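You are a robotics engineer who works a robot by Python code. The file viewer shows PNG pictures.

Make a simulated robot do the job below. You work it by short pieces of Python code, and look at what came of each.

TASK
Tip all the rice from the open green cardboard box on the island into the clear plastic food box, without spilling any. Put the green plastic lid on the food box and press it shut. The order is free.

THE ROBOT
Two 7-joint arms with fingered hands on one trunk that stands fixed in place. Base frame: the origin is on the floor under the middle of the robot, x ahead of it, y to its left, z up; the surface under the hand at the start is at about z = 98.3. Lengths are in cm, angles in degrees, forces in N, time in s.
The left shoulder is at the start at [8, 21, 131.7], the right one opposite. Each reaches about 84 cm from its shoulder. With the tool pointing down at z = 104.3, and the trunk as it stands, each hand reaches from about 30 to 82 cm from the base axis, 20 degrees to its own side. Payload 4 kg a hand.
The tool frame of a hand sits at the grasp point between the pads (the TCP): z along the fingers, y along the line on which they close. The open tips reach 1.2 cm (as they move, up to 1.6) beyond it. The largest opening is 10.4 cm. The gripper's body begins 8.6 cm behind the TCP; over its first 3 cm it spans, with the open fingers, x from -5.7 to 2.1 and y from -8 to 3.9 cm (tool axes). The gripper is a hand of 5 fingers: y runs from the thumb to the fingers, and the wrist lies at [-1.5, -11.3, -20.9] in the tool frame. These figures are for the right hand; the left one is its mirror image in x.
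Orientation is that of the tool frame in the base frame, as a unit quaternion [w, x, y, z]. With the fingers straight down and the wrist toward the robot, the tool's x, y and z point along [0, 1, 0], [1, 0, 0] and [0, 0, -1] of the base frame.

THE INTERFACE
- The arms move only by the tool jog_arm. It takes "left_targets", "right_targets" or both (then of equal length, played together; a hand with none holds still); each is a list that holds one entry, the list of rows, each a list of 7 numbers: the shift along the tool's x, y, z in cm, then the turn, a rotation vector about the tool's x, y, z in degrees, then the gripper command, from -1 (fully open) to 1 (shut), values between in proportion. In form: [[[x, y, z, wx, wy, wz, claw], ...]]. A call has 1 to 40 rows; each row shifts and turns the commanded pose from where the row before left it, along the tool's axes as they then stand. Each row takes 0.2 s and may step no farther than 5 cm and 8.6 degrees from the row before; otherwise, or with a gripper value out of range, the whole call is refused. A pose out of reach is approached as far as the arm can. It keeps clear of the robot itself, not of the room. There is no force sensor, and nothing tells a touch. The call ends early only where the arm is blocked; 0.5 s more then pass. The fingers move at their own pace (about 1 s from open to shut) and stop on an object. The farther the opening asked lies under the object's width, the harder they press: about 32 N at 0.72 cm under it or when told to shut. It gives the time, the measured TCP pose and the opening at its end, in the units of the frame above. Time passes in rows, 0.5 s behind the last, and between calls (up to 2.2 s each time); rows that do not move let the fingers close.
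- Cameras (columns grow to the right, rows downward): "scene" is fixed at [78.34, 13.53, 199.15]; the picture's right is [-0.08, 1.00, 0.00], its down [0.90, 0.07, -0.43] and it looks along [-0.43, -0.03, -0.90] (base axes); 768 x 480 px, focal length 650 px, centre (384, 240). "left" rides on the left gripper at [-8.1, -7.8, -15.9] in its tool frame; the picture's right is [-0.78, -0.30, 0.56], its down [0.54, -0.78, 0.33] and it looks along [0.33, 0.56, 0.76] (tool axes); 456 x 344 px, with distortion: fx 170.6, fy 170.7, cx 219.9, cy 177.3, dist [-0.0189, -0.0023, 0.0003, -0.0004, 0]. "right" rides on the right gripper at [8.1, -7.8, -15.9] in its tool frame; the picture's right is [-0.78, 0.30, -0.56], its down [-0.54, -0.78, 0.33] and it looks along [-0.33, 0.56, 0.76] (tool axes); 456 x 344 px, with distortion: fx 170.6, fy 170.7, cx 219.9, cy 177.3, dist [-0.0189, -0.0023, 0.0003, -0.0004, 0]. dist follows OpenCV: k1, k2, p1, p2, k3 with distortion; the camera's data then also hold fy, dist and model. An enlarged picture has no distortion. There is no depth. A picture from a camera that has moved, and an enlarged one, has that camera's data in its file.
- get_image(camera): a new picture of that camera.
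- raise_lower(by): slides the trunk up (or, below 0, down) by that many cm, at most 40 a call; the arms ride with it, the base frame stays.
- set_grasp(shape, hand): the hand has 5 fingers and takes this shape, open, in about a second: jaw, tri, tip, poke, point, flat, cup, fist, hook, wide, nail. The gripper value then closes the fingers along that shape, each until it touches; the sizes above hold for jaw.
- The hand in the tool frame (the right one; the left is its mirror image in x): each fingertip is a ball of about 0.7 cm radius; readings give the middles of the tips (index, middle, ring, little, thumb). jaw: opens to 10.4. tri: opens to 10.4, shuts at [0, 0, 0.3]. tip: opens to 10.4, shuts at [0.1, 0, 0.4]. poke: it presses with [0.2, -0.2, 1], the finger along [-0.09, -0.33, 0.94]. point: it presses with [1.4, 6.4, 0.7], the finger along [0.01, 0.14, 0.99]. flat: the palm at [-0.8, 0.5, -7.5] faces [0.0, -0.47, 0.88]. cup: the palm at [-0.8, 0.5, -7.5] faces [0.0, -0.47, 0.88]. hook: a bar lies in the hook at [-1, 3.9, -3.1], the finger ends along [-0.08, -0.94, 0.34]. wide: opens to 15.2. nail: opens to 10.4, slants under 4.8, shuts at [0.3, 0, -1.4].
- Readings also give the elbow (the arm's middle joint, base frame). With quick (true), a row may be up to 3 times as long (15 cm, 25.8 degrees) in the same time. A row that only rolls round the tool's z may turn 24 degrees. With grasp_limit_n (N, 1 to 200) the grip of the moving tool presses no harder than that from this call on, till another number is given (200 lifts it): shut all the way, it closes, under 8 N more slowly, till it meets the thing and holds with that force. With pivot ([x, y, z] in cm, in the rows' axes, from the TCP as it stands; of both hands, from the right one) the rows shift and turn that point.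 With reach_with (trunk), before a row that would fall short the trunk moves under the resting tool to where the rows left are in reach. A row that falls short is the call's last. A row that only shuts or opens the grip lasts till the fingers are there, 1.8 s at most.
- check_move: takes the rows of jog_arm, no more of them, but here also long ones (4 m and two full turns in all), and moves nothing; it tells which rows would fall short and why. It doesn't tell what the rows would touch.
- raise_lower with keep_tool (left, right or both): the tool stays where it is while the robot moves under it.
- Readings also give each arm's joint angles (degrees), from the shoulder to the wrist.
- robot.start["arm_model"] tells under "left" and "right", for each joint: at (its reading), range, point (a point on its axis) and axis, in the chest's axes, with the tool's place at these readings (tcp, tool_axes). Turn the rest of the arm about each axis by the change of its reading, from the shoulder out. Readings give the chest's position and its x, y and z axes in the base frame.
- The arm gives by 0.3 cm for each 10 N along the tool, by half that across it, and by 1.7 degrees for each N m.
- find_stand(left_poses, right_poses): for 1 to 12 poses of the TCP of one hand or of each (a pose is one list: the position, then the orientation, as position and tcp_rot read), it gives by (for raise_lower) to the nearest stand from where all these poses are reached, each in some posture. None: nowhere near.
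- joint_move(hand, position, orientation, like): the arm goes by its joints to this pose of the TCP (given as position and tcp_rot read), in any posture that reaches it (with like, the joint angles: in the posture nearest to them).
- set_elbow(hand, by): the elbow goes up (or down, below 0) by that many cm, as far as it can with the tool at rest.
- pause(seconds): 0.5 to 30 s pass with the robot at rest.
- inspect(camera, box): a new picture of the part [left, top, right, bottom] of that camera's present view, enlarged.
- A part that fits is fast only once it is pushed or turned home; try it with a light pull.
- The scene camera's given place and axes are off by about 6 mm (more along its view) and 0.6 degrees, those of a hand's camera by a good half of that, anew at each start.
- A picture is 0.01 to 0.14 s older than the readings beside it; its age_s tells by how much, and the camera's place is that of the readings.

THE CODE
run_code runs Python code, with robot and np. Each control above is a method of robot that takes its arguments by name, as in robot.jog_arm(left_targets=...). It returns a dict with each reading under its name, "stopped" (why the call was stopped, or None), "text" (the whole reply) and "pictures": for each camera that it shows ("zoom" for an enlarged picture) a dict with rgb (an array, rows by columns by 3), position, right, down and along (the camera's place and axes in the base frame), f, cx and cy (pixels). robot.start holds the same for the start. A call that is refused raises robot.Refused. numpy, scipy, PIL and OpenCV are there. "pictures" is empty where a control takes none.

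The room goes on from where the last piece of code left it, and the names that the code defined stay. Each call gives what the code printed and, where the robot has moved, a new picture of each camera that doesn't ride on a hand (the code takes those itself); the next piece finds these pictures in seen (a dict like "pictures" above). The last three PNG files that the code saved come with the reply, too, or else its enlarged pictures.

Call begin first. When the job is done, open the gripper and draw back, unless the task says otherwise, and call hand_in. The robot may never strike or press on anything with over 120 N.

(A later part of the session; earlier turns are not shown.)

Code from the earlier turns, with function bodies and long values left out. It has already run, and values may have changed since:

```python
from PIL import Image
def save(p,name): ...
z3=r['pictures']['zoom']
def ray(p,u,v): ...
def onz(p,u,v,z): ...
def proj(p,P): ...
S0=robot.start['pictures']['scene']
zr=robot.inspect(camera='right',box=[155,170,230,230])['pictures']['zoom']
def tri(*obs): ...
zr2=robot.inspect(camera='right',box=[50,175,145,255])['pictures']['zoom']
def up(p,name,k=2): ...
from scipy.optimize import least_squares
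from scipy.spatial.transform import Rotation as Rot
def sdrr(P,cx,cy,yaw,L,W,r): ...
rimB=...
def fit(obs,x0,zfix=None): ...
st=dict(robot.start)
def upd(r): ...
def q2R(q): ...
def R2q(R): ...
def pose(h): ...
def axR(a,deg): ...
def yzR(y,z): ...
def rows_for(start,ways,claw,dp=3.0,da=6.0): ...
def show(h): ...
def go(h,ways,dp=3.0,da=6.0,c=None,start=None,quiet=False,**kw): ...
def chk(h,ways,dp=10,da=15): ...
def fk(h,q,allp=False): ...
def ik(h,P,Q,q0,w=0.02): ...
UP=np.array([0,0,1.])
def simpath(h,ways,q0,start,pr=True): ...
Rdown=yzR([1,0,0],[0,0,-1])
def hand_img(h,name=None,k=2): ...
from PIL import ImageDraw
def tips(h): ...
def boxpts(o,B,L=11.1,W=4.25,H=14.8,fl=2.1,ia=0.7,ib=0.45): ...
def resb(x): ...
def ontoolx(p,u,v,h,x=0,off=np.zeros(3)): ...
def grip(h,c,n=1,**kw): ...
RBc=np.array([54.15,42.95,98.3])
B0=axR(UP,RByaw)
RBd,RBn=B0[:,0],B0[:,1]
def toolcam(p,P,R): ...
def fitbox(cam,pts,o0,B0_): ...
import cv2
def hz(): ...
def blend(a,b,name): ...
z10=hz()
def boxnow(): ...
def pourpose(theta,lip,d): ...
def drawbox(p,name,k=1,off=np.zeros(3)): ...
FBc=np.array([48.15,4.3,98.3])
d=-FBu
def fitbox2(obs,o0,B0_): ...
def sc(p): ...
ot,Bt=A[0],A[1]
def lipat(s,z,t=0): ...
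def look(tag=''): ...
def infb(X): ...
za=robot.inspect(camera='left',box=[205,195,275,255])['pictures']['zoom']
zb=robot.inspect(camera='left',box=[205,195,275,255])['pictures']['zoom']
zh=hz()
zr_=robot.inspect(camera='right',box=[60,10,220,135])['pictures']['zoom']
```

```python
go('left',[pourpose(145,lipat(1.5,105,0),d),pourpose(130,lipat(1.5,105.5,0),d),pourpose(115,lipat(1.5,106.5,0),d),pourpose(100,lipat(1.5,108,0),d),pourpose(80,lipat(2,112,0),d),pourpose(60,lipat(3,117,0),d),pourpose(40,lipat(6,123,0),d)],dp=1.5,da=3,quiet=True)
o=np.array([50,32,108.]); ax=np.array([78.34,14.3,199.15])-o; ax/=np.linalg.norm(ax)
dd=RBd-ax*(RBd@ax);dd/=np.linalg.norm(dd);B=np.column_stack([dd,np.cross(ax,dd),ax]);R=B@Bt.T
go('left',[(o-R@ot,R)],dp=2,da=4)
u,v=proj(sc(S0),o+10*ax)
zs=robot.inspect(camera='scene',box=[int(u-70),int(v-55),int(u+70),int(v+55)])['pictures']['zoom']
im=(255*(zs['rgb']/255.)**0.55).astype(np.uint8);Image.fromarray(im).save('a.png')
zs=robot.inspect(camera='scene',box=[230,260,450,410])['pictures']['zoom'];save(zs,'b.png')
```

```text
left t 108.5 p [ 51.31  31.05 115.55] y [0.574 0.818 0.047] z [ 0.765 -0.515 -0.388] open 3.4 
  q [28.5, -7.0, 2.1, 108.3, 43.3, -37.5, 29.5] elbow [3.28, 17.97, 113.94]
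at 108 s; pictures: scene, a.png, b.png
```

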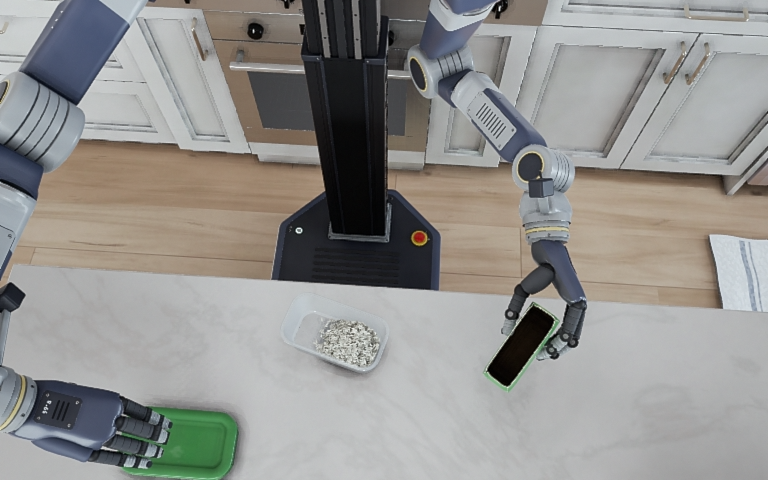

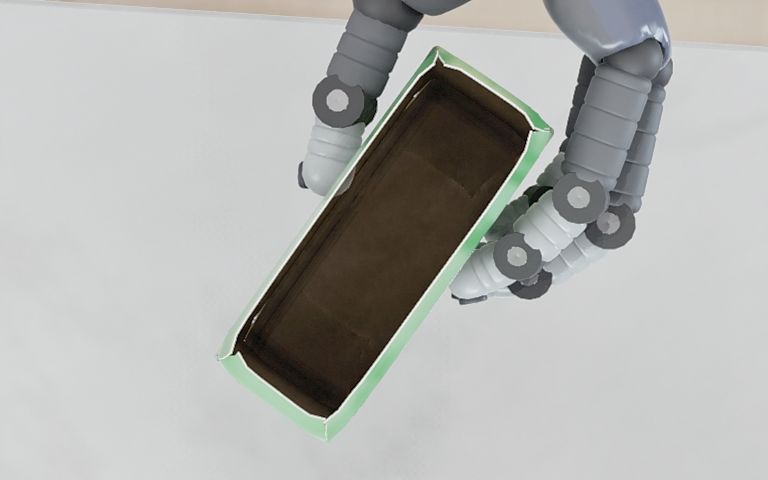

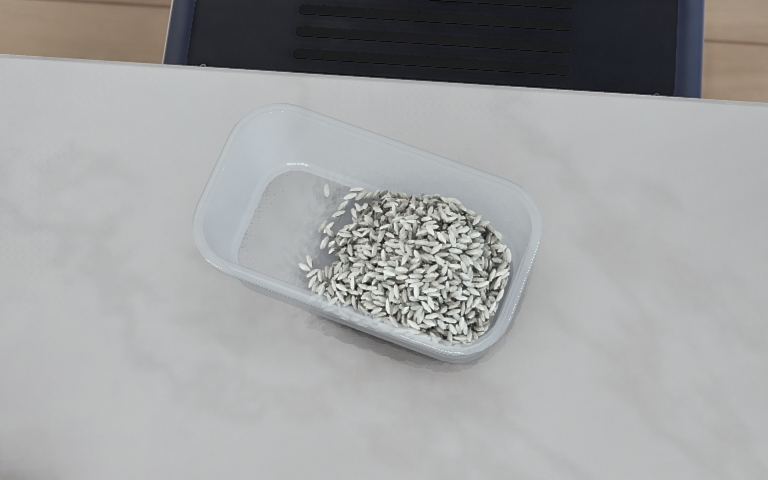

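```python
def placepose(dz): 
    R=B0@Bt.T; return RBc+[0,0,dz]-R@ot,R
print(placepose(0))
chk('left',[placepose(8),placepose(0)],5,10)
go('left',[placepose(8),placepose(1.5)],dp=1.5,da=3)
zh=hz(); blend(z10,zh,'c.png')
zs=robot.inspect(camera='scene',box=[520,280,700,450])['pictures']['zoom']; drawbox(sc(zs),'a.png')
zr_=robot.inspect(camera='right',box=[150,0,290,90])['pictures']['zoom']; drawbox(zr_,'b.png',2)
```

```text
(array([ 53.19061642,  43.60987633, 105.90337847]), array([[-0.00570615,  0.55820989,  0.82968015],
       [ 0.07984444,  0.82729897, -0.5560587 ],
       [-0.996791  ,  0.06307239, -0.04929065]]))
5 rows
every row is in reach
left fingertips at the last pose, as now bent (base frame): [[55.2, 45.8, 106.6], [55.1, 45.8, 105.1], [54.8, 46.2, 103.4], [53.7, 46.9, 102.0], [52.1, 41.4, 105.6]]
left t 111.9 p [ 53.36  43.93 107.3 ] y [0.56  0.826 0.065] z [ 0.828 -0.558 -0.048] open 3.41 
  q [37.1, 11.8, 16.8, 60.1, 101.7, -52.1, -28.4] elbow [11.89, 23.21, 113.85]
at 112 s; pictures: scene, c.png, a.png, b.png
```

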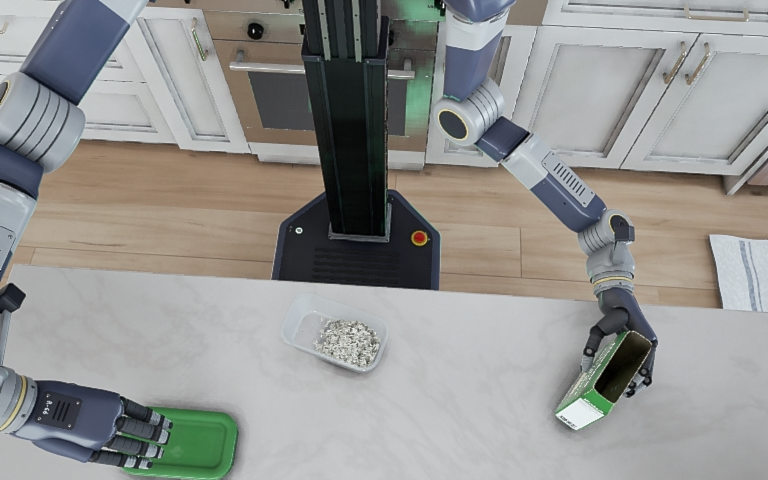

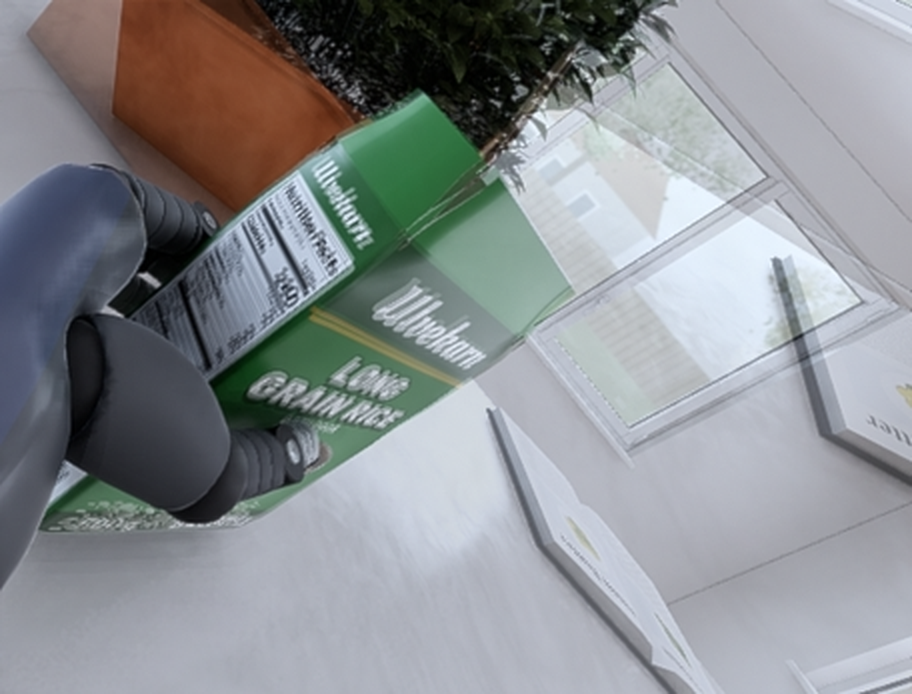

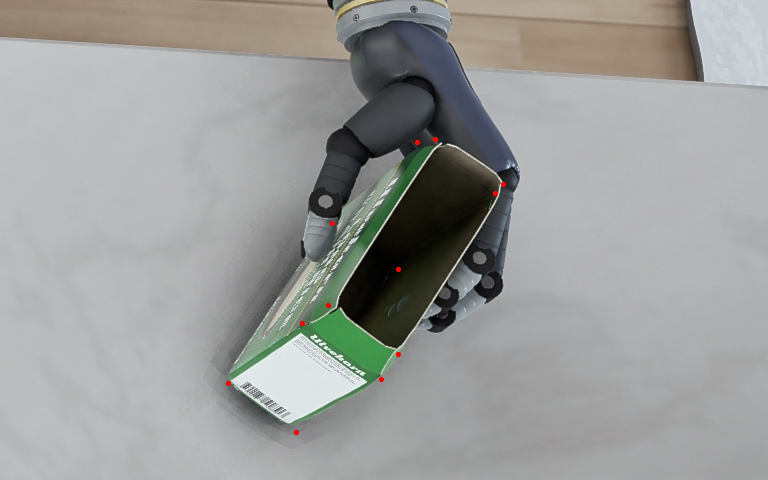

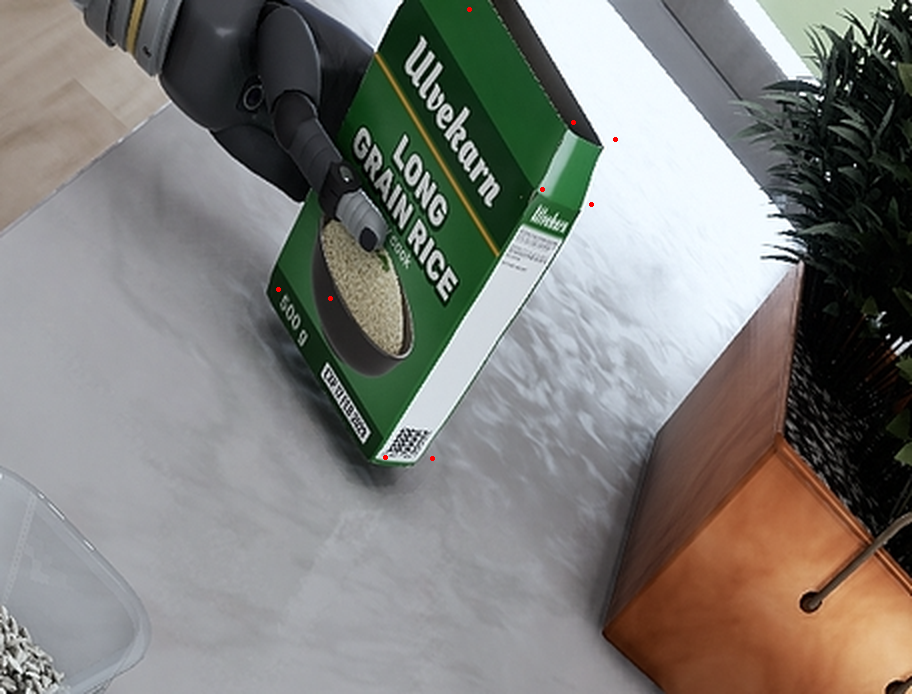

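```python
go('left',[placepose(0.1)],dp=0.3,da=1)
grip('left',1,3,grasp_limit_n=5)
grip('left',0.1,2,grasp_limit_n=5)
grip('left',-0.3,2)
zs=robot.inspect(camera='scene',box=[520,280,700,450])['pictures']['zoom']; save(zs,'a.png')
zr_=robot.inspect(camera='right',box=[150,0,290,90])['pictures']['zoom']; up(zr_,'b.png',2)
```

```text
left t 113.1 p [ 53.28  43.49 106.05] y [0.56  0.826 0.064] z [ 0.828 -0.558 -0.051] open 3.41 
  q [36.8, 11.7, 17.3, 57.7, 103.4, -52.7, -31.5] elbow [11.55, 23.02, 113.72]
left open 3.78 [[-0.63, 2.7, 0.38], [1.13, 2.57, 0.34], [2.7, 2.61, 0.0], [4.31, 2.5, -1.19], [0.14, -2.88, 0.29]] None
left open 4.73 [[-0.6, 3.04, 0.44], [1.1, 3.14, 0.38], [2.81, 3.1, 0.01], [4.18, 3.29, -1.31], [0.13, -3.23, 0.24]] None
left open 6.7 [[-0.6, 3.95, 0.47], [1.08, 4.05, 0.38], [2.79, 4.11, 0.02], [4.17, 4.31, -1.36], [-0.03, -4.04, 0.28]] None
at 116 s; pictures: scene, a.png, b.png
```

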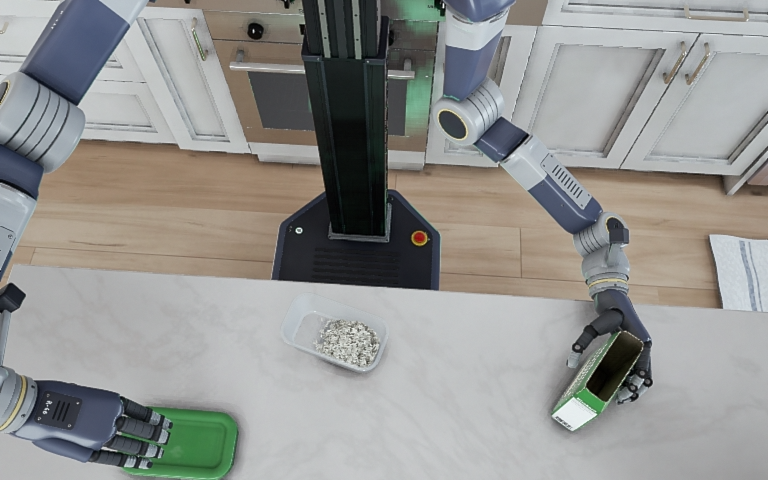

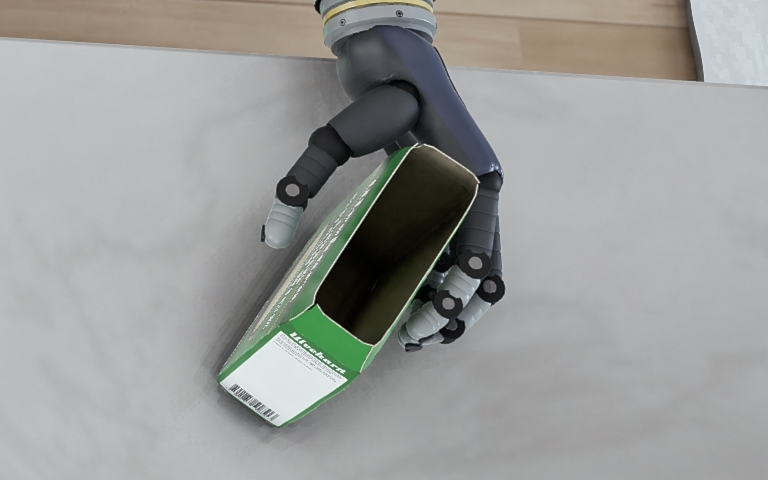

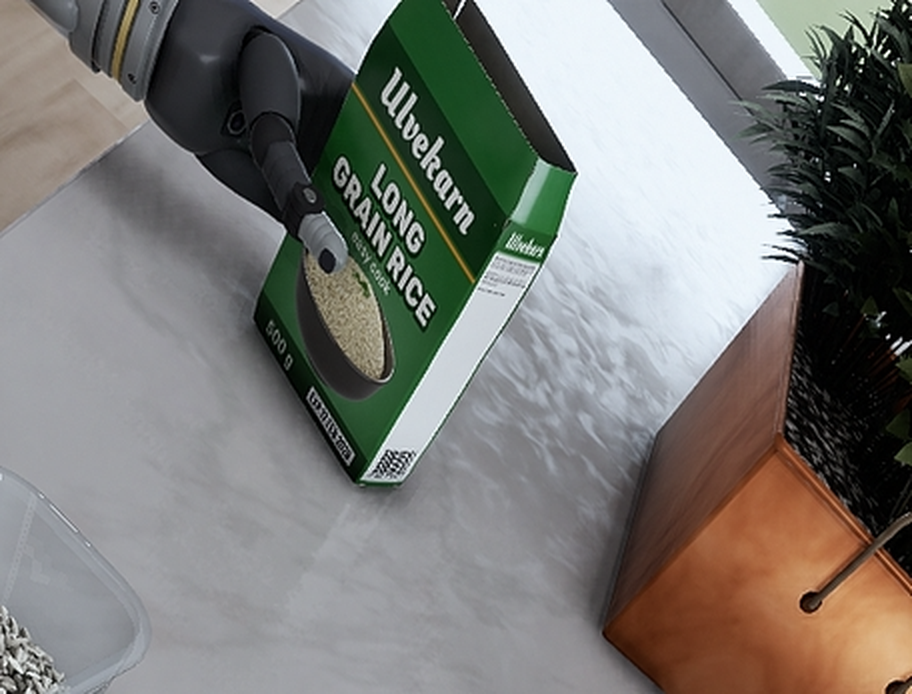

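```python
grip('left',-1,2,grasp_limit_n=200)
P,R=pose('left')
go('left',[(P-12*RBd+[0,0,1],R),(P-12*RBd+[0,0,22],R)],dp=2)
go('right',[([65.5,-18,116],Rdown)],dp=2,da=6)
prA=hand_img('right','r.png')
zlidA=robot.inspect(camera='right',box=[100,150,250,280])['pictures']['zoom']; up(zlidA,'a.png')
```

```text
left open 9.67 [[-0.58, 5.55, 0.33], [1.17, 5.82, 0.43], [2.78, 6.04, 0.02], [4.26, 5.77, -1.88], [0.0, -5.93, 0.1]] None
left t 126.2 p [ 42.95  50.01 128.08] y [0.559 0.826 0.065] z [ 0.829 -0.557 -0.054] open 9.65 
  q [55.4, 16.0, 18.5, 96.1, 77.9, -73.4, 17.6] elbow [12.06, 25.88, 114.62]
right t 130.7 p [ 65.45 -18.03 116.09] y [ 1.    -0.     0.004] z [ 0.004  0.001 -1.   ] open 10.34 
  q [32.4, 67.0, -71.1, 72.0, 41.0, -68.0, 35.7] elbow [30.08, -37.33, 131.15]
at 132 s; pictures: scene, r.png, a.png
```

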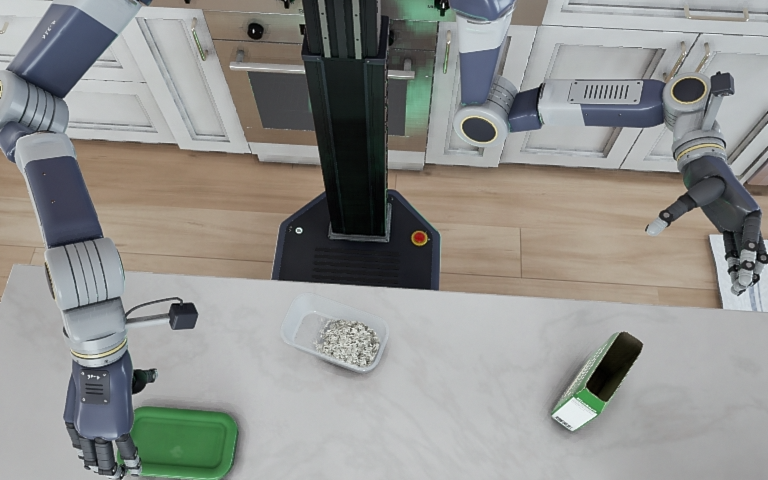

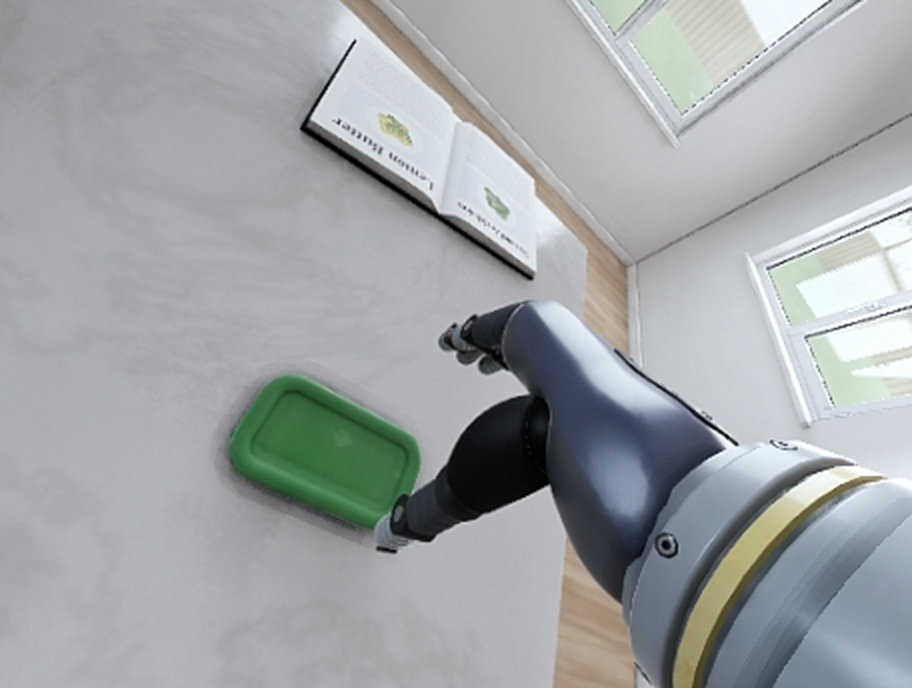

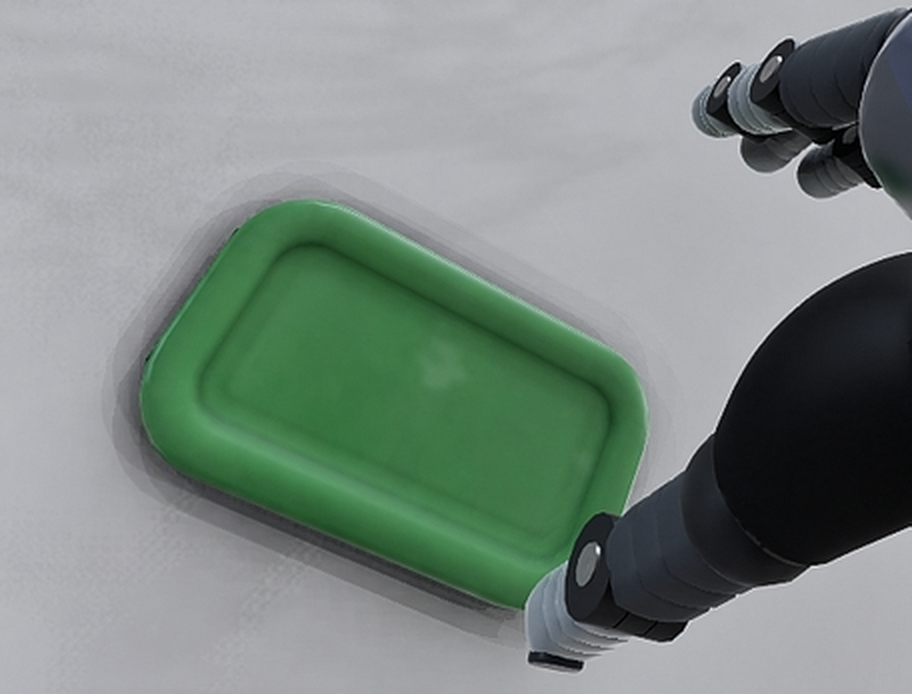

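```python
CAM={'right':(np.array([8.1,-7.8,-15.9]),np.array([-0.33,0.56,0.76])),'left':(np.array([-8.1,-7.8,-15.9]),np.array([0.33,0.56,0.76]))}
def zoomat(cam,X,rad,name=None,k=None):
    p=robot.get_image(camera=cam)['pictures'][cam]
    pts=np.array([proj(p,np.array(X)+np.array([a*rad,b*rad,c])) for a in(-1,1) for b in(-1,1) for c in (-2,2)])
    H,W=p['rgb'].shape[:2]
    box=[max(0,pts[:,0].min()),max(0,pts[:,1].min()),min(W,pts[:,0].max()),min(H,pts[:,1].max())]
    z=robot.inspect(camera=cam,box=[int(b) for b in box])['pictures']['zoom']
    if name: up(z,name,k or (1 if cam=='scene' else 2))
    return z
# right hand on its side: thumb up, pointing ahead and to the left
zt=np.array([0.75,0.6,-0.2]); yt=np.array([0.62,-0.78,0])
Rs=yzR(yt,zt); Ps=np.array([52,-30,108.])
print(Rs, Ps+Rs@CAM['right'][0], Ps+Rs@np.array([-1.5,-11.3,-20.9]))
chk('right',[([55,-30,118],Rs),(Ps,Rs)])
simpath('right',[(np.array([55,-30,118.]),Rs),(Ps,Rs)],st['right_joint angles'],pose('right'))
```

```text
[[ 1.59586221e-01  6.24593191e-01  7.64470787e-01]
 [ 1.26850586e-01 -7.80950034e-01  6.11576630e-01]
 [ 9.79000085e-01 -6.25635917e-04 -2.03858877e-01]] [ 36.26573599 -32.60516841 119.17613679] [ 28.72527816 -34.14749206 110.79922008]
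9 rows
every row is in reach
right fingertips at the last pose, as now bent (base frame): [[56.0, -34.2, 108.5], [55.9, -34.4, 106.8], [55.3, -34.9, 105.2], [53.5, -36.1, 104.1], [48.5, -25.2, 107.9]]
[ 55. -30. 118.] q [ 91.  -1. -62. 100.  58. -36.  25.] err 0.0 elb [  6. -20. 114.] wr [ 32. -34. 121.]
[ 52. -30. 108.] q [ 94. -12. -50.  87.  78. -43. -13.] err 0.0 elb [  7. -14. 114.] wr [ 29. -34. 111.]
at 135 s; pictures: scene
```

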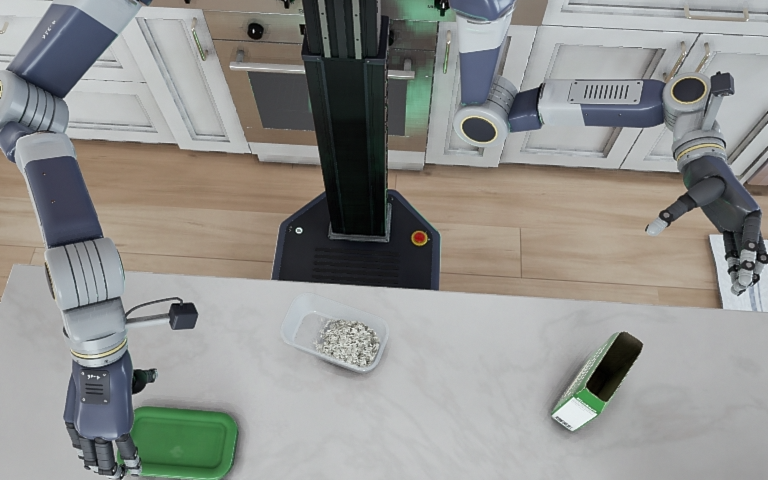

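```python
go('right',[([55,-28,118],Rs),([50,-26,107],Rs)],dp=2.5,da=6)
zlidB=zoomat('right',[65.8,-17.6,99],9,'a.png')
hand_img('right','r.png');
```

```text
right t 141.3 p [ 49.89 -26.02 106.92] y [ 0.623 -0.782  0.007] z [ 0.767  0.609 -0.202] open 10.36 
  q [87.7, -21.1, -40.1, 89.6, 79.3, -45.8, -21.4] elbow [5.89, -8.42, 116.45]
at 143 s; pictures: scene, a.png, r.png
```

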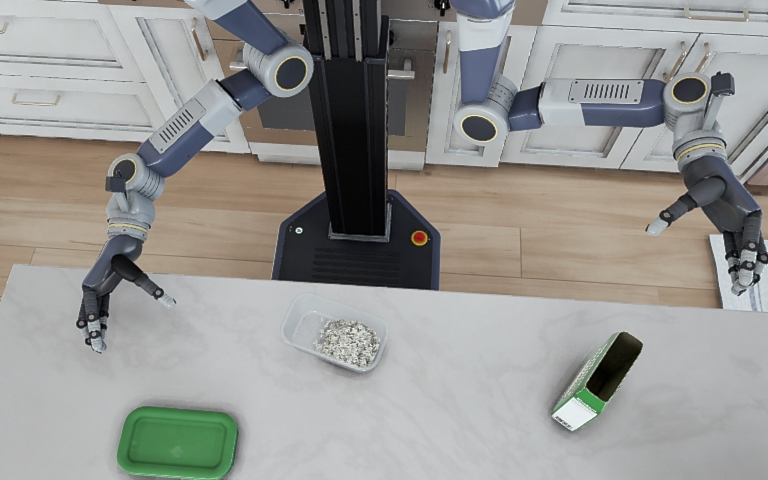

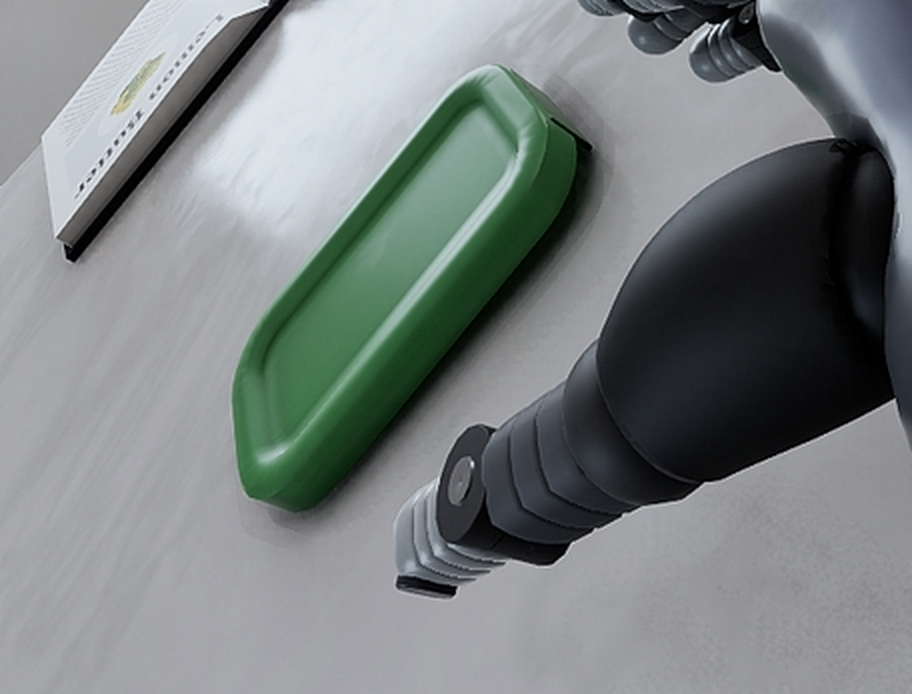

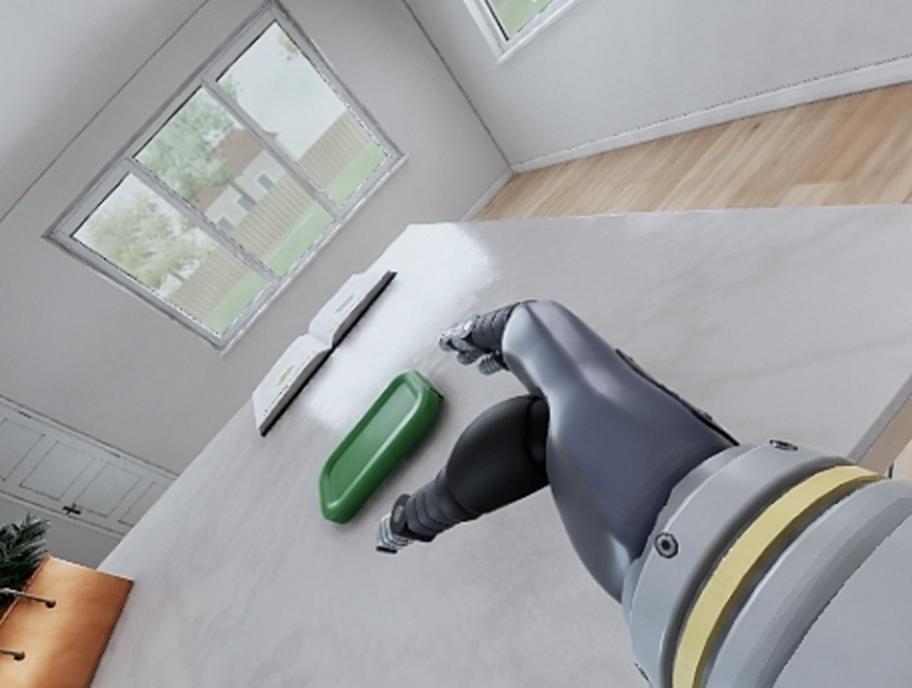

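```python
def lidcontour(p,step=6,thr=14):
    im=p['rgb'].astype(int); g=im[...,1]-(im[...,0]+im[...,2])/2
    m=(g>thr).astype(np.uint8); m=cv2.morphologyEx(m,cv2.MORPH_CLOSE,np.ones((3,3),np.uint8))
    cs,_=cv2.findContours(m,cv2.RETR_EXTERNAL,cv2.CHAIN_APPROX_NONE); c=max(cs,key=cv2.contourArea)
    hull=cv2.convexHull(c); c=c[:,0,:]; H,W=m.shape
    keep=[q for q in c if abs(cv2.pointPolygonTest(hull,(float(q[0]),float(q[1])),True))<1.3 and 1<q[0]<W-2 and 1<q[1]<H-2]
    return np.array(keep[::step],float)+0.5
def rays(p,pts):
    d=np.outer((pts[:,0]-p['cx'])/p['f'],p['right'])+np.outer((pts[:,1]-p['cy'])/p.get('fy',p['f']),p['down'])+p['along']
    return np.array(p['position'],float),d/np.linalg.norm(d,axis=1)[:,None]
def sil(o,D,c,B,L,W,r,h,e):
    # lid frame: origin at skirt bottom centre, x long, z up
    o=B.T@(o-c);D=D@B;best=np.full(len(D),1e9)
    lv=[(0,0),(h-e,0)]+[(h-e+e*np.sin(a),e*(1-np.cos(a))) for a in np.radians([15,30,45,60,75,90])]+[((h-e)*f,0) for f in(.2,.4,.6,.8)]
    for z,ins in lv:
        Pp=o+D*((z-o[2])/D[:,2])[:,None]; best=np.minimum(best,sdrr(Pp,0,0,0,L,W,r)+ins)
    return best
views=[sc(z3),zr,zlidA,zlidB]
cts=[lidcontour(v) for v in views]; print([len(c) for c in cts])
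def resl(x):
    r=[]
    for i,(v,c) in enumerate(zip(views,cts)):
        o,D=rays(v,c); r.append(sil(o+x[8+3*i:11+3*i],D,np.array([x[0],x[1],98.3]),axR(UP,x[2]),*x[3:8]))
    return np.r_[np.concatenate(r),0.5*x[8:]]
s=least_squares(resl,[65.8,-17.8,90,17,9.8,3,1.8,0.6]+[0]*12,loss='soft_l1',f_scale=0.05)
print(s.x[:8].round(2),s.x[8:].reshape(-1,3).round(2),np.std(s.fun),np.median(abs(s.fun)))
```

```text
[223, 114, 96, 80]
[ 65.69 -17.49  90.86  16.99   9.65   2.97   1.78   0.38] [[-0.23 -0.2  -0.02]
 [ 0.37  0.17  0.03]
 [ 0.3   0.38 -0.34]
 [-1.14 -0.28 -0.05]] 0.11358566546504709 0.036089307235085855
at 143 s; pictures: none, as the robot has not moved
```

```python
LC=np.array([65.9,-17.6,99.])
extra=[];extra_fb=[]
go('right',[([55,-24,118],Rs)],dp=2.5,quiet=True)
for yaw,pos in [(-35,[68,-24,110]),(0,[65,-22,109]),(40,[68,-21,109]),(80,[68,-18,110])]:
    go('right',[(pos,axR(UP,yaw)@Rdown)],dp=2.5,da=7)
    extra.append(zoomat('right',LC,8.5))
    if yaw>=40: extra_fb.append(zoomat('right',FBc+[0,0,3],8.5))
Image.fromarray(np.vstack([np.hstack([extra[0]['rgb'],extra[1]['rgb']]),np.hstack([extra[2]['rgb'],extra[3]['rgb']])])).save('a.png')
up(extra_fb[0],'b.png');up(extra_fb[1],'c.png')
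```

```text
right t 150.0 p [ 68.07 -24.14 109.82] y [ 0.818 -0.575 -0.006] z [-0.007  0.001 -1.   ] open 10.36 
  q [23.7, 61.9, -65.8, 55.4, 21.1, -74.0, 64.2] elbow [31.24, -33.24, 128.8]
right t 153.0 p [ 65.15 -22.09 109.03] y [1.    0.006 0.   ] z [-0.     0.003 -1.   ] open 10.36 
  q [36.8, 57.9, -71.2, 67.8, 36.7, -59.5, 28.6] elbow [27.06, -37.44, 127.23]
right t 155.8 p [ 67.97 -20.85 108.86] y [0.768 0.641 0.004] z [ 0.004  0.    -1.   ] open 10.36 
  q [29.5, 64.8, -64.6, 43.7, 76.4, -56.5, -37.7] elbow [30.24, -36.18, 130.08]
right t 159.8 p [ 67.94 -18.54 109.9 ] y [ 0.279  0.96  -0.006] z [-0.001 -0.006 -1.   ] open 10.36 
  q [10.2, 76.8, -53.9, 3.9, 90.8, -75.6, -89.5] elbow [36.2, -27.61, 135.59]
at 162 s; pictures: scene, a.png, b.png, c.png
```

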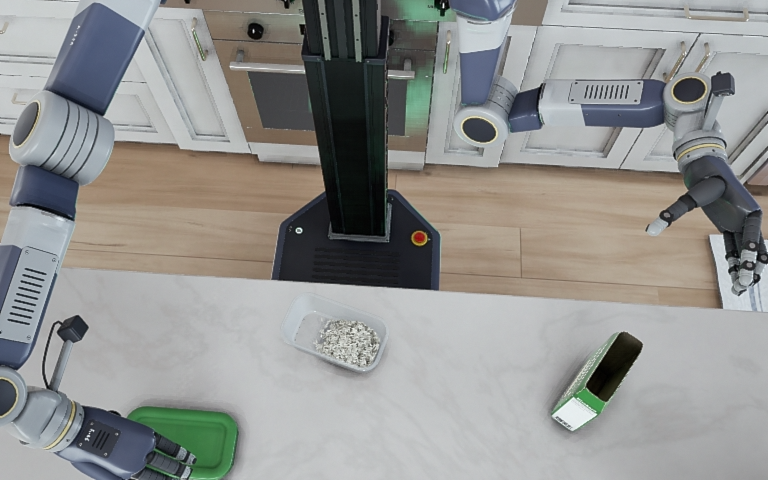

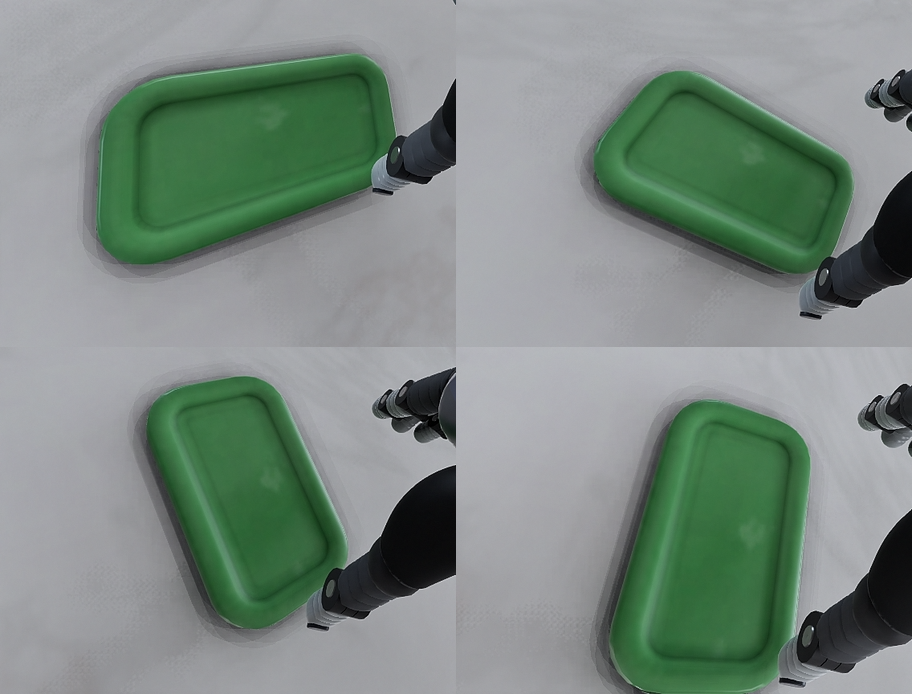

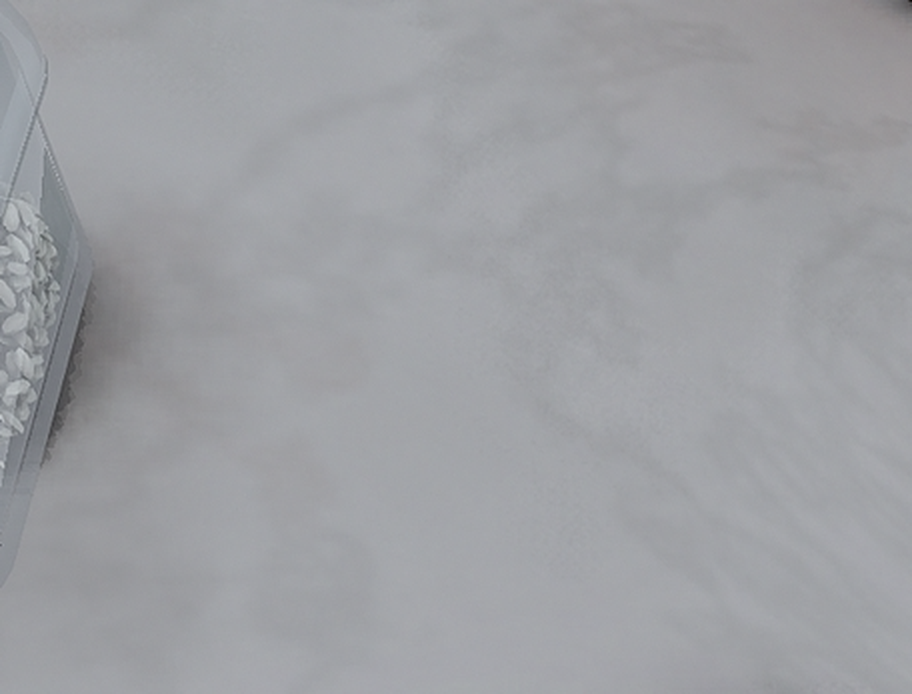

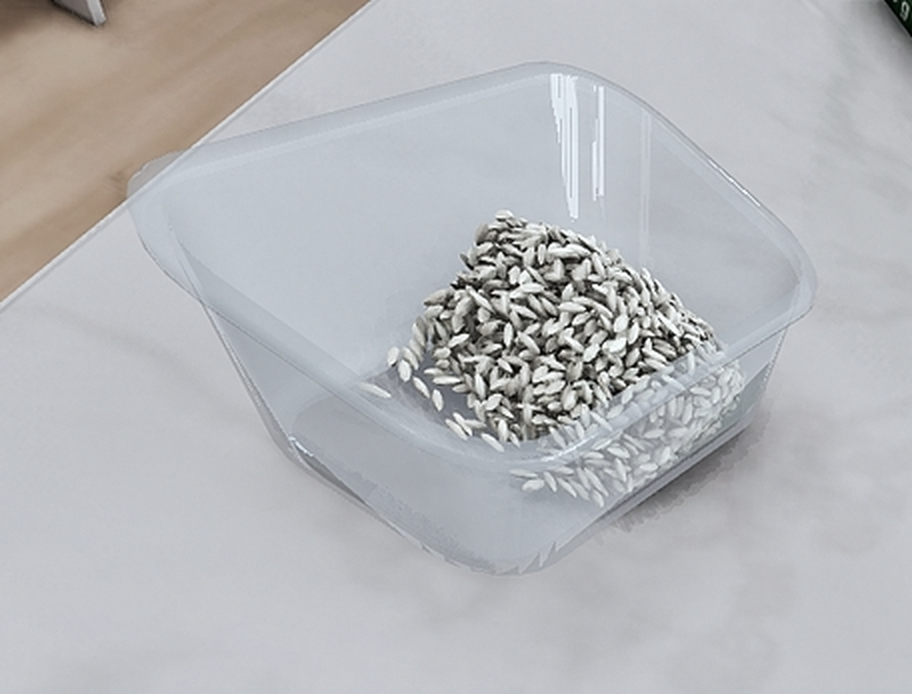

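```python
go('right',[([62,-14,118],axR(UP,20)@Rdown)],dp=2.5,da=7,quiet=True)
fbv=[]
for yaw,pos in [(25,[50,1,116]),(-16,[47.5,-1,113])]:
    go('right',[(pos,axR(UP,yaw)@Rdown)],dp=2.5,da=7)
    fbv.append(zoomat('right',FBc+[0,0,4],8.5))
up(fbv[0],'a.png');up(fbv[1],'b.png')
ztip=robot.inspect(camera='right',box=[170,140,270,290])['pictures']['zoom']
im=Image.fromarray(ztip['rgb']).resize((1368,1041),Image.LANCZOS);dr=ImageDraw.Draw(im)
Ttip=tips('right');ptip=pose('right')
for t in Ttip:
    u,v=3*proj(ztip,t);rr_=3*ztip['f']*0.7/((t-ztip['position'])@ztip['along']);dr.ellipse([u-rr_,v-rr_,u+rr_,v+rr_],outline='red')
im.save('c.png')
```

```text
right t 168.7 p [ 50.04   0.85 115.93] y [ 0.907  0.421 -0.007] z [-0.004 -0.007 -1.   ] open 10.36 
  q [22.5, 61.5, -78.5, 97.8, 36.9, -77.1, 43.8] elbow [31.17, -32.72, 129.19]
right t 171.7 p [ 47.45  -1.04 113.02] y [ 0.962 -0.273  0.001] z [ 0.002  0.001 -1.   ] open 10.36 
  q [12.2, 53.8, -78.0, 97.7, 16.4, -102.9, 83.8] elbow [30.84, -28.06, 125.54]
at 174 s; pictures: scene, a.png, b.png, c.png
```

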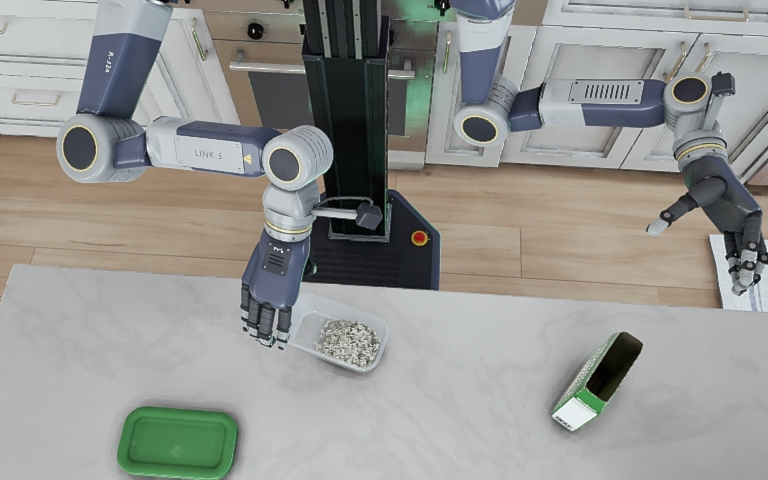

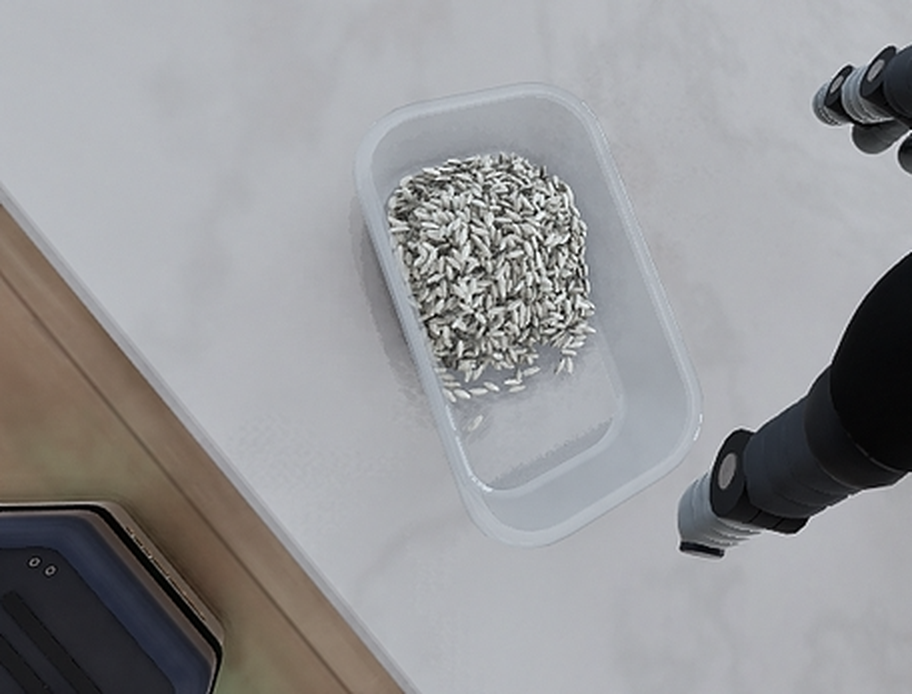

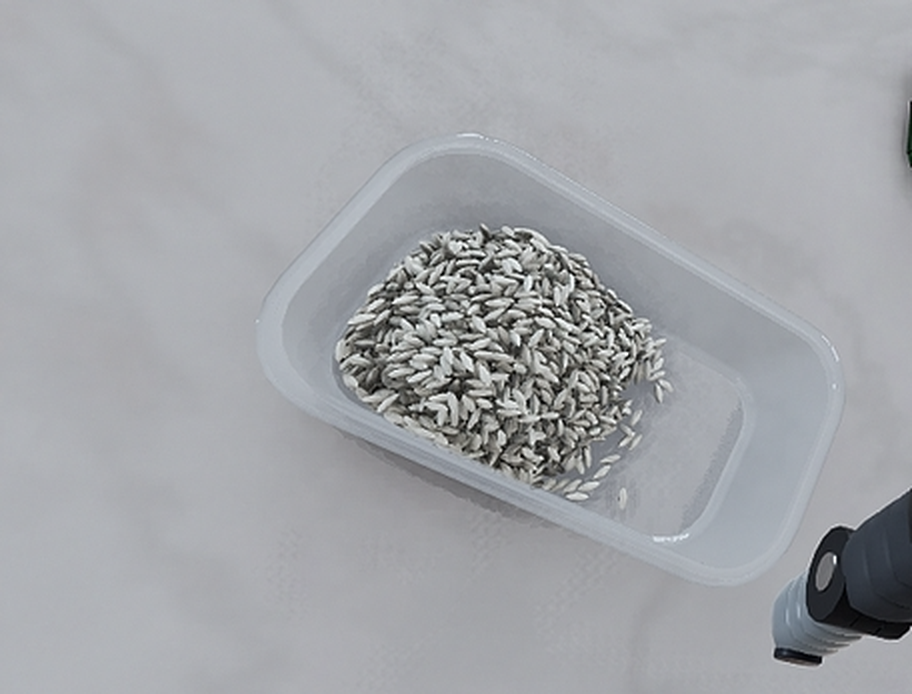

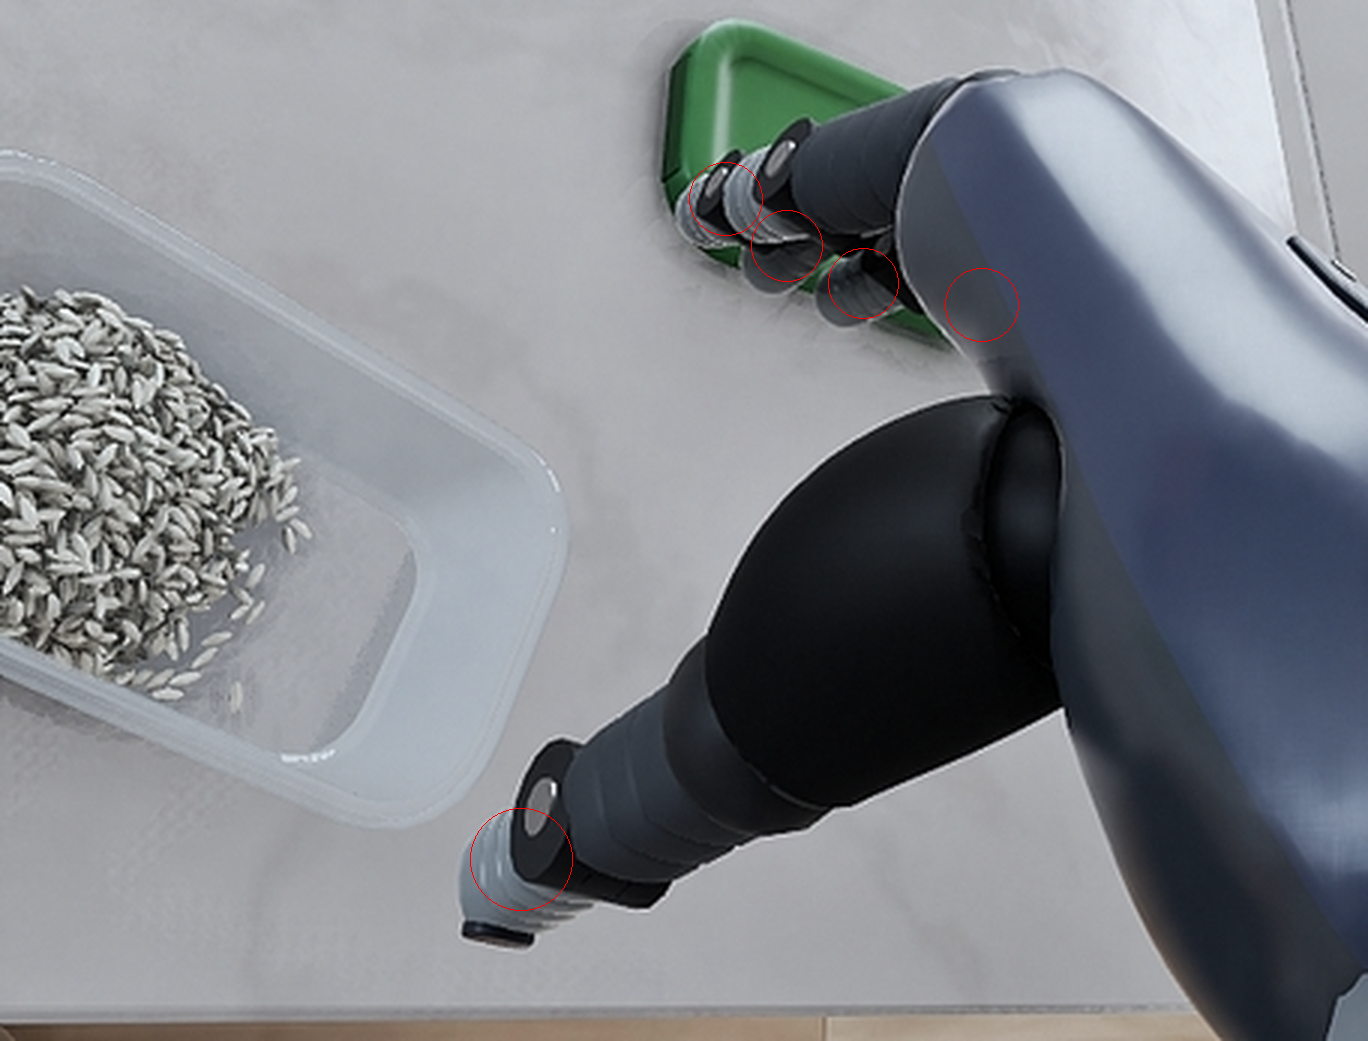

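```python
def corr(p,m):
    C=np.column_stack([p['right'],p['down'],p['along']]).astype(float)
    q=dict(p);q['position']=np.array(p['position'])+C@m[:3]
    C2=C@Rot.from_rotvec(np.radians(m[3:6])).as_matrix();q['right'],q['down'],q['along']=C2.T
    return q
rimG=np.array([(525,82),(480,91),(420,103),(380,120),(358,150),(355,185),(375,240),(466,505),(490,535),(525,547),(560,540),(620,507),(675,470),(698,440),(702,405),(680,335),(640,230),(598,125),(570,94)])/2
rimH=np.array([(465,133),(425,140),(385,165),(330,228),(275,290),(258,330),(266,375),(300,407),(420,462),(560,524),(685,578),(725,586),(765,572),(795,535),(820,465),(843,400),(840,360),(815,328),(700,258),(600,199),(510,147)])/2
rimI=np.array([(545,61),(480,74),(340,110),(200,143),(150,160),(128,195),(140,240),(175,280),(590,74),(640,102),(720,167),(795,232),(817,280),(805,313),(750,345),(640,415)])/2
lv=[zr,zlidA,zlidB]+extra; lc=[lidcontour(v,8) for v in lv]
fv=[(zr2,rimB),(fbv[0],rimG),(fbv[1],rimH),(extra_fb[1],rimI),(zr_ if False else None,None)][:4]
tipobs=[(0,(712,212)),(1,(775,259)),(2,(850,293)),(4,(510,873))]
nv=len(lv)+len(fv)
def resBA(x):
    m=x[:6];L=x[6:15];F=x[15:22];N=x[22:].reshape(-1,6);r=[]
    for i,(v,c) in enumerate(zip(lv,lc)):
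        o,D=rays(corr(v,m+N[i]),c); r.append(sil(o,D,np.array([L[0],L[1],L[3]]),axR(UP,L[2]),*L[4:9])/0.06)
    for j,(v,c) in enumerate(fv):
        o,D=rays(corr(v,m+N[len(lv)+j]),c); r.append(sil(o,D,np.array([F[0],F[1],F[3]-0.3]),axR(UP,F[2]),F[4],F[5],F[6],0.3,0.15)/0.05)
    q=corr(ztip,m)
    for k,uv in tipobs:
        o,dd=ray(q,uv[0]/3,uv[1]/3);X=Ttip[k]-o;r.append((X-dd*(X@dd))/0.12)
    pri=np.r_[m[:3]/0.35,m[3:]/0.35,(N[:,:3]/0.08).ravel(),(N[:,3:]/0.15).ravel(),(L[3]-98.3)/1.0]
    a=np.concatenate(r); a=np.sign(a)*np.sqrt(2*(np.sqrt(1+a*a)-1))
    return np.r_[a,pri]
xb=np.r_[np.zeros(6),65.8,-17.6,91,98.3,17,9.65,3,1.8,0.4,48.1,4.25,73.8,103.5,16.2,9.1,2.7,np.zeros(6*nv)]
s=least_squares(resBA,xb,max_nfev=40)
cov=np.linalg.pinv(s.jac.T@s.jac);sd=np.sqrt(np.diag(cov))
np.set_printoptions(suppress=True,linewidth=150)
print('mount',s.x[:6].round(2),sd[:6].round(2));print('lid',s.x[6:15].round(2),sd[6:15].round(2));print('fb',s.x[15:22].round(2),sd[15:22].round(2));print(s.x[22:].reshape(-1,6).round(2),np.std(s.fun))
MR=s.x[:6];LID=s.x[6:15];FB=s.x[15:22]
```

```text
mount [ 0.35 -0.26 -0.27 -0.01  0.23  1.58] [0.07 0.07 0.11 0.13 0.13 0.15]
lid [ 65.8  -17.78  89.6   99.15  16.98   9.72   3.01   1.56   0.36] [0.07 0.06 0.19 0.1  0.06 0.04 0.03 0.06 0.14]
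fb [ 48.33   4.32  72.31 104.64  16.21   8.98   2.66] [0.08 0.08 0.22 0.14 0.07 0.04 0.05]
[[ 0.09 -0.01  0.08  0.01  0.19  0.18]
 [ 0.03  0.06  0.11  0.04  0.   -0.04]
 [ 0.08  0.02 -0.12 -0.22  0.1   0.76]
 [-0.11  0.12 -0.   -0.05 -0.31 -0.24]
 [-0.07 -0.03 -0.04  0.13 -0.25  0.06]
 [ 0.1  -0.09 -0.05  0.23  0.1   0.11]
 [ 0.11 -0.   -0.01  0.13  0.24  0.02]
 [ 0.03  0.09  0.02 -0.22  0.14 -0.2 ]
 [ 0.12 -0.08 -0.01  0.13  0.21  0.01]
 [ 0.01 -0.11 -0.14  0.11 -0.05  0.05]
 [-0.19  0.05  0.12 -0.33 -0.1  -0.4 ]] 0.7874385254515535
at 174 s; pictures: none, as the robot has not moved
```

```python
go('right',[([53,-20,112],Rdown)],dp=2.5,da=7)
r=upd(robot.set_grasp(shape='wide',hand='right'));print(st['right_opening'],st['right_fingertips'])
for c in (-0.7,-0.5,-0.35,-0.25): grip('right',c,3)
```

```text
right t 178.5 p [ 52.98 -19.71 112.02] y [ 1.    -0.003 -0.003] z [-0.003  0.    -1.   ] open 10.36 
  q [54.2, 56.1, -85.6, 100.9, 31.8, -72.4, 44.4] elbow [20.6, -42.15, 127.08]
15.04 [[0.54, 8.19, -1.33], [-1.09, 8.13, -1.23], [-2.77, 7.88, -1.42], [-4.5, 7.5, -3.49], [-0.05, -8.26, -1.4]]
right open 12.95 [[0.6, 7.14, -0.42], [-1.06, 7.08, -0.4], [-2.77, 7.31, -0.86], [-4.31, 6.9, -2.75], [0.03, -7.25, -0.6]] None
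right open 11.48 [[0.54, 6.29, 0.03], [-1.13, 6.36, 0.06], [-2.65, 6.51, -0.12], [-4.39, 6.12, -2.2], [0.02, -6.53, -0.11]] None
right open 9.9 [[0.6, 5.26, 0.4], [-1.16, 5.86, 0.43], [-2.68, 5.92, 0.05], [-4.34, 5.72, -1.88], [-0.01, -5.91, 0.18]] None
right open 9.44 [[0.6, 5.26, 0.4], [-1.02, 5.35, 0.41], [-2.65, 5.51, -0.01], [-4.27, 5.41, -1.77], [0.0, -5.23, 0.45]] None
at 187 s; pictures: scene
```

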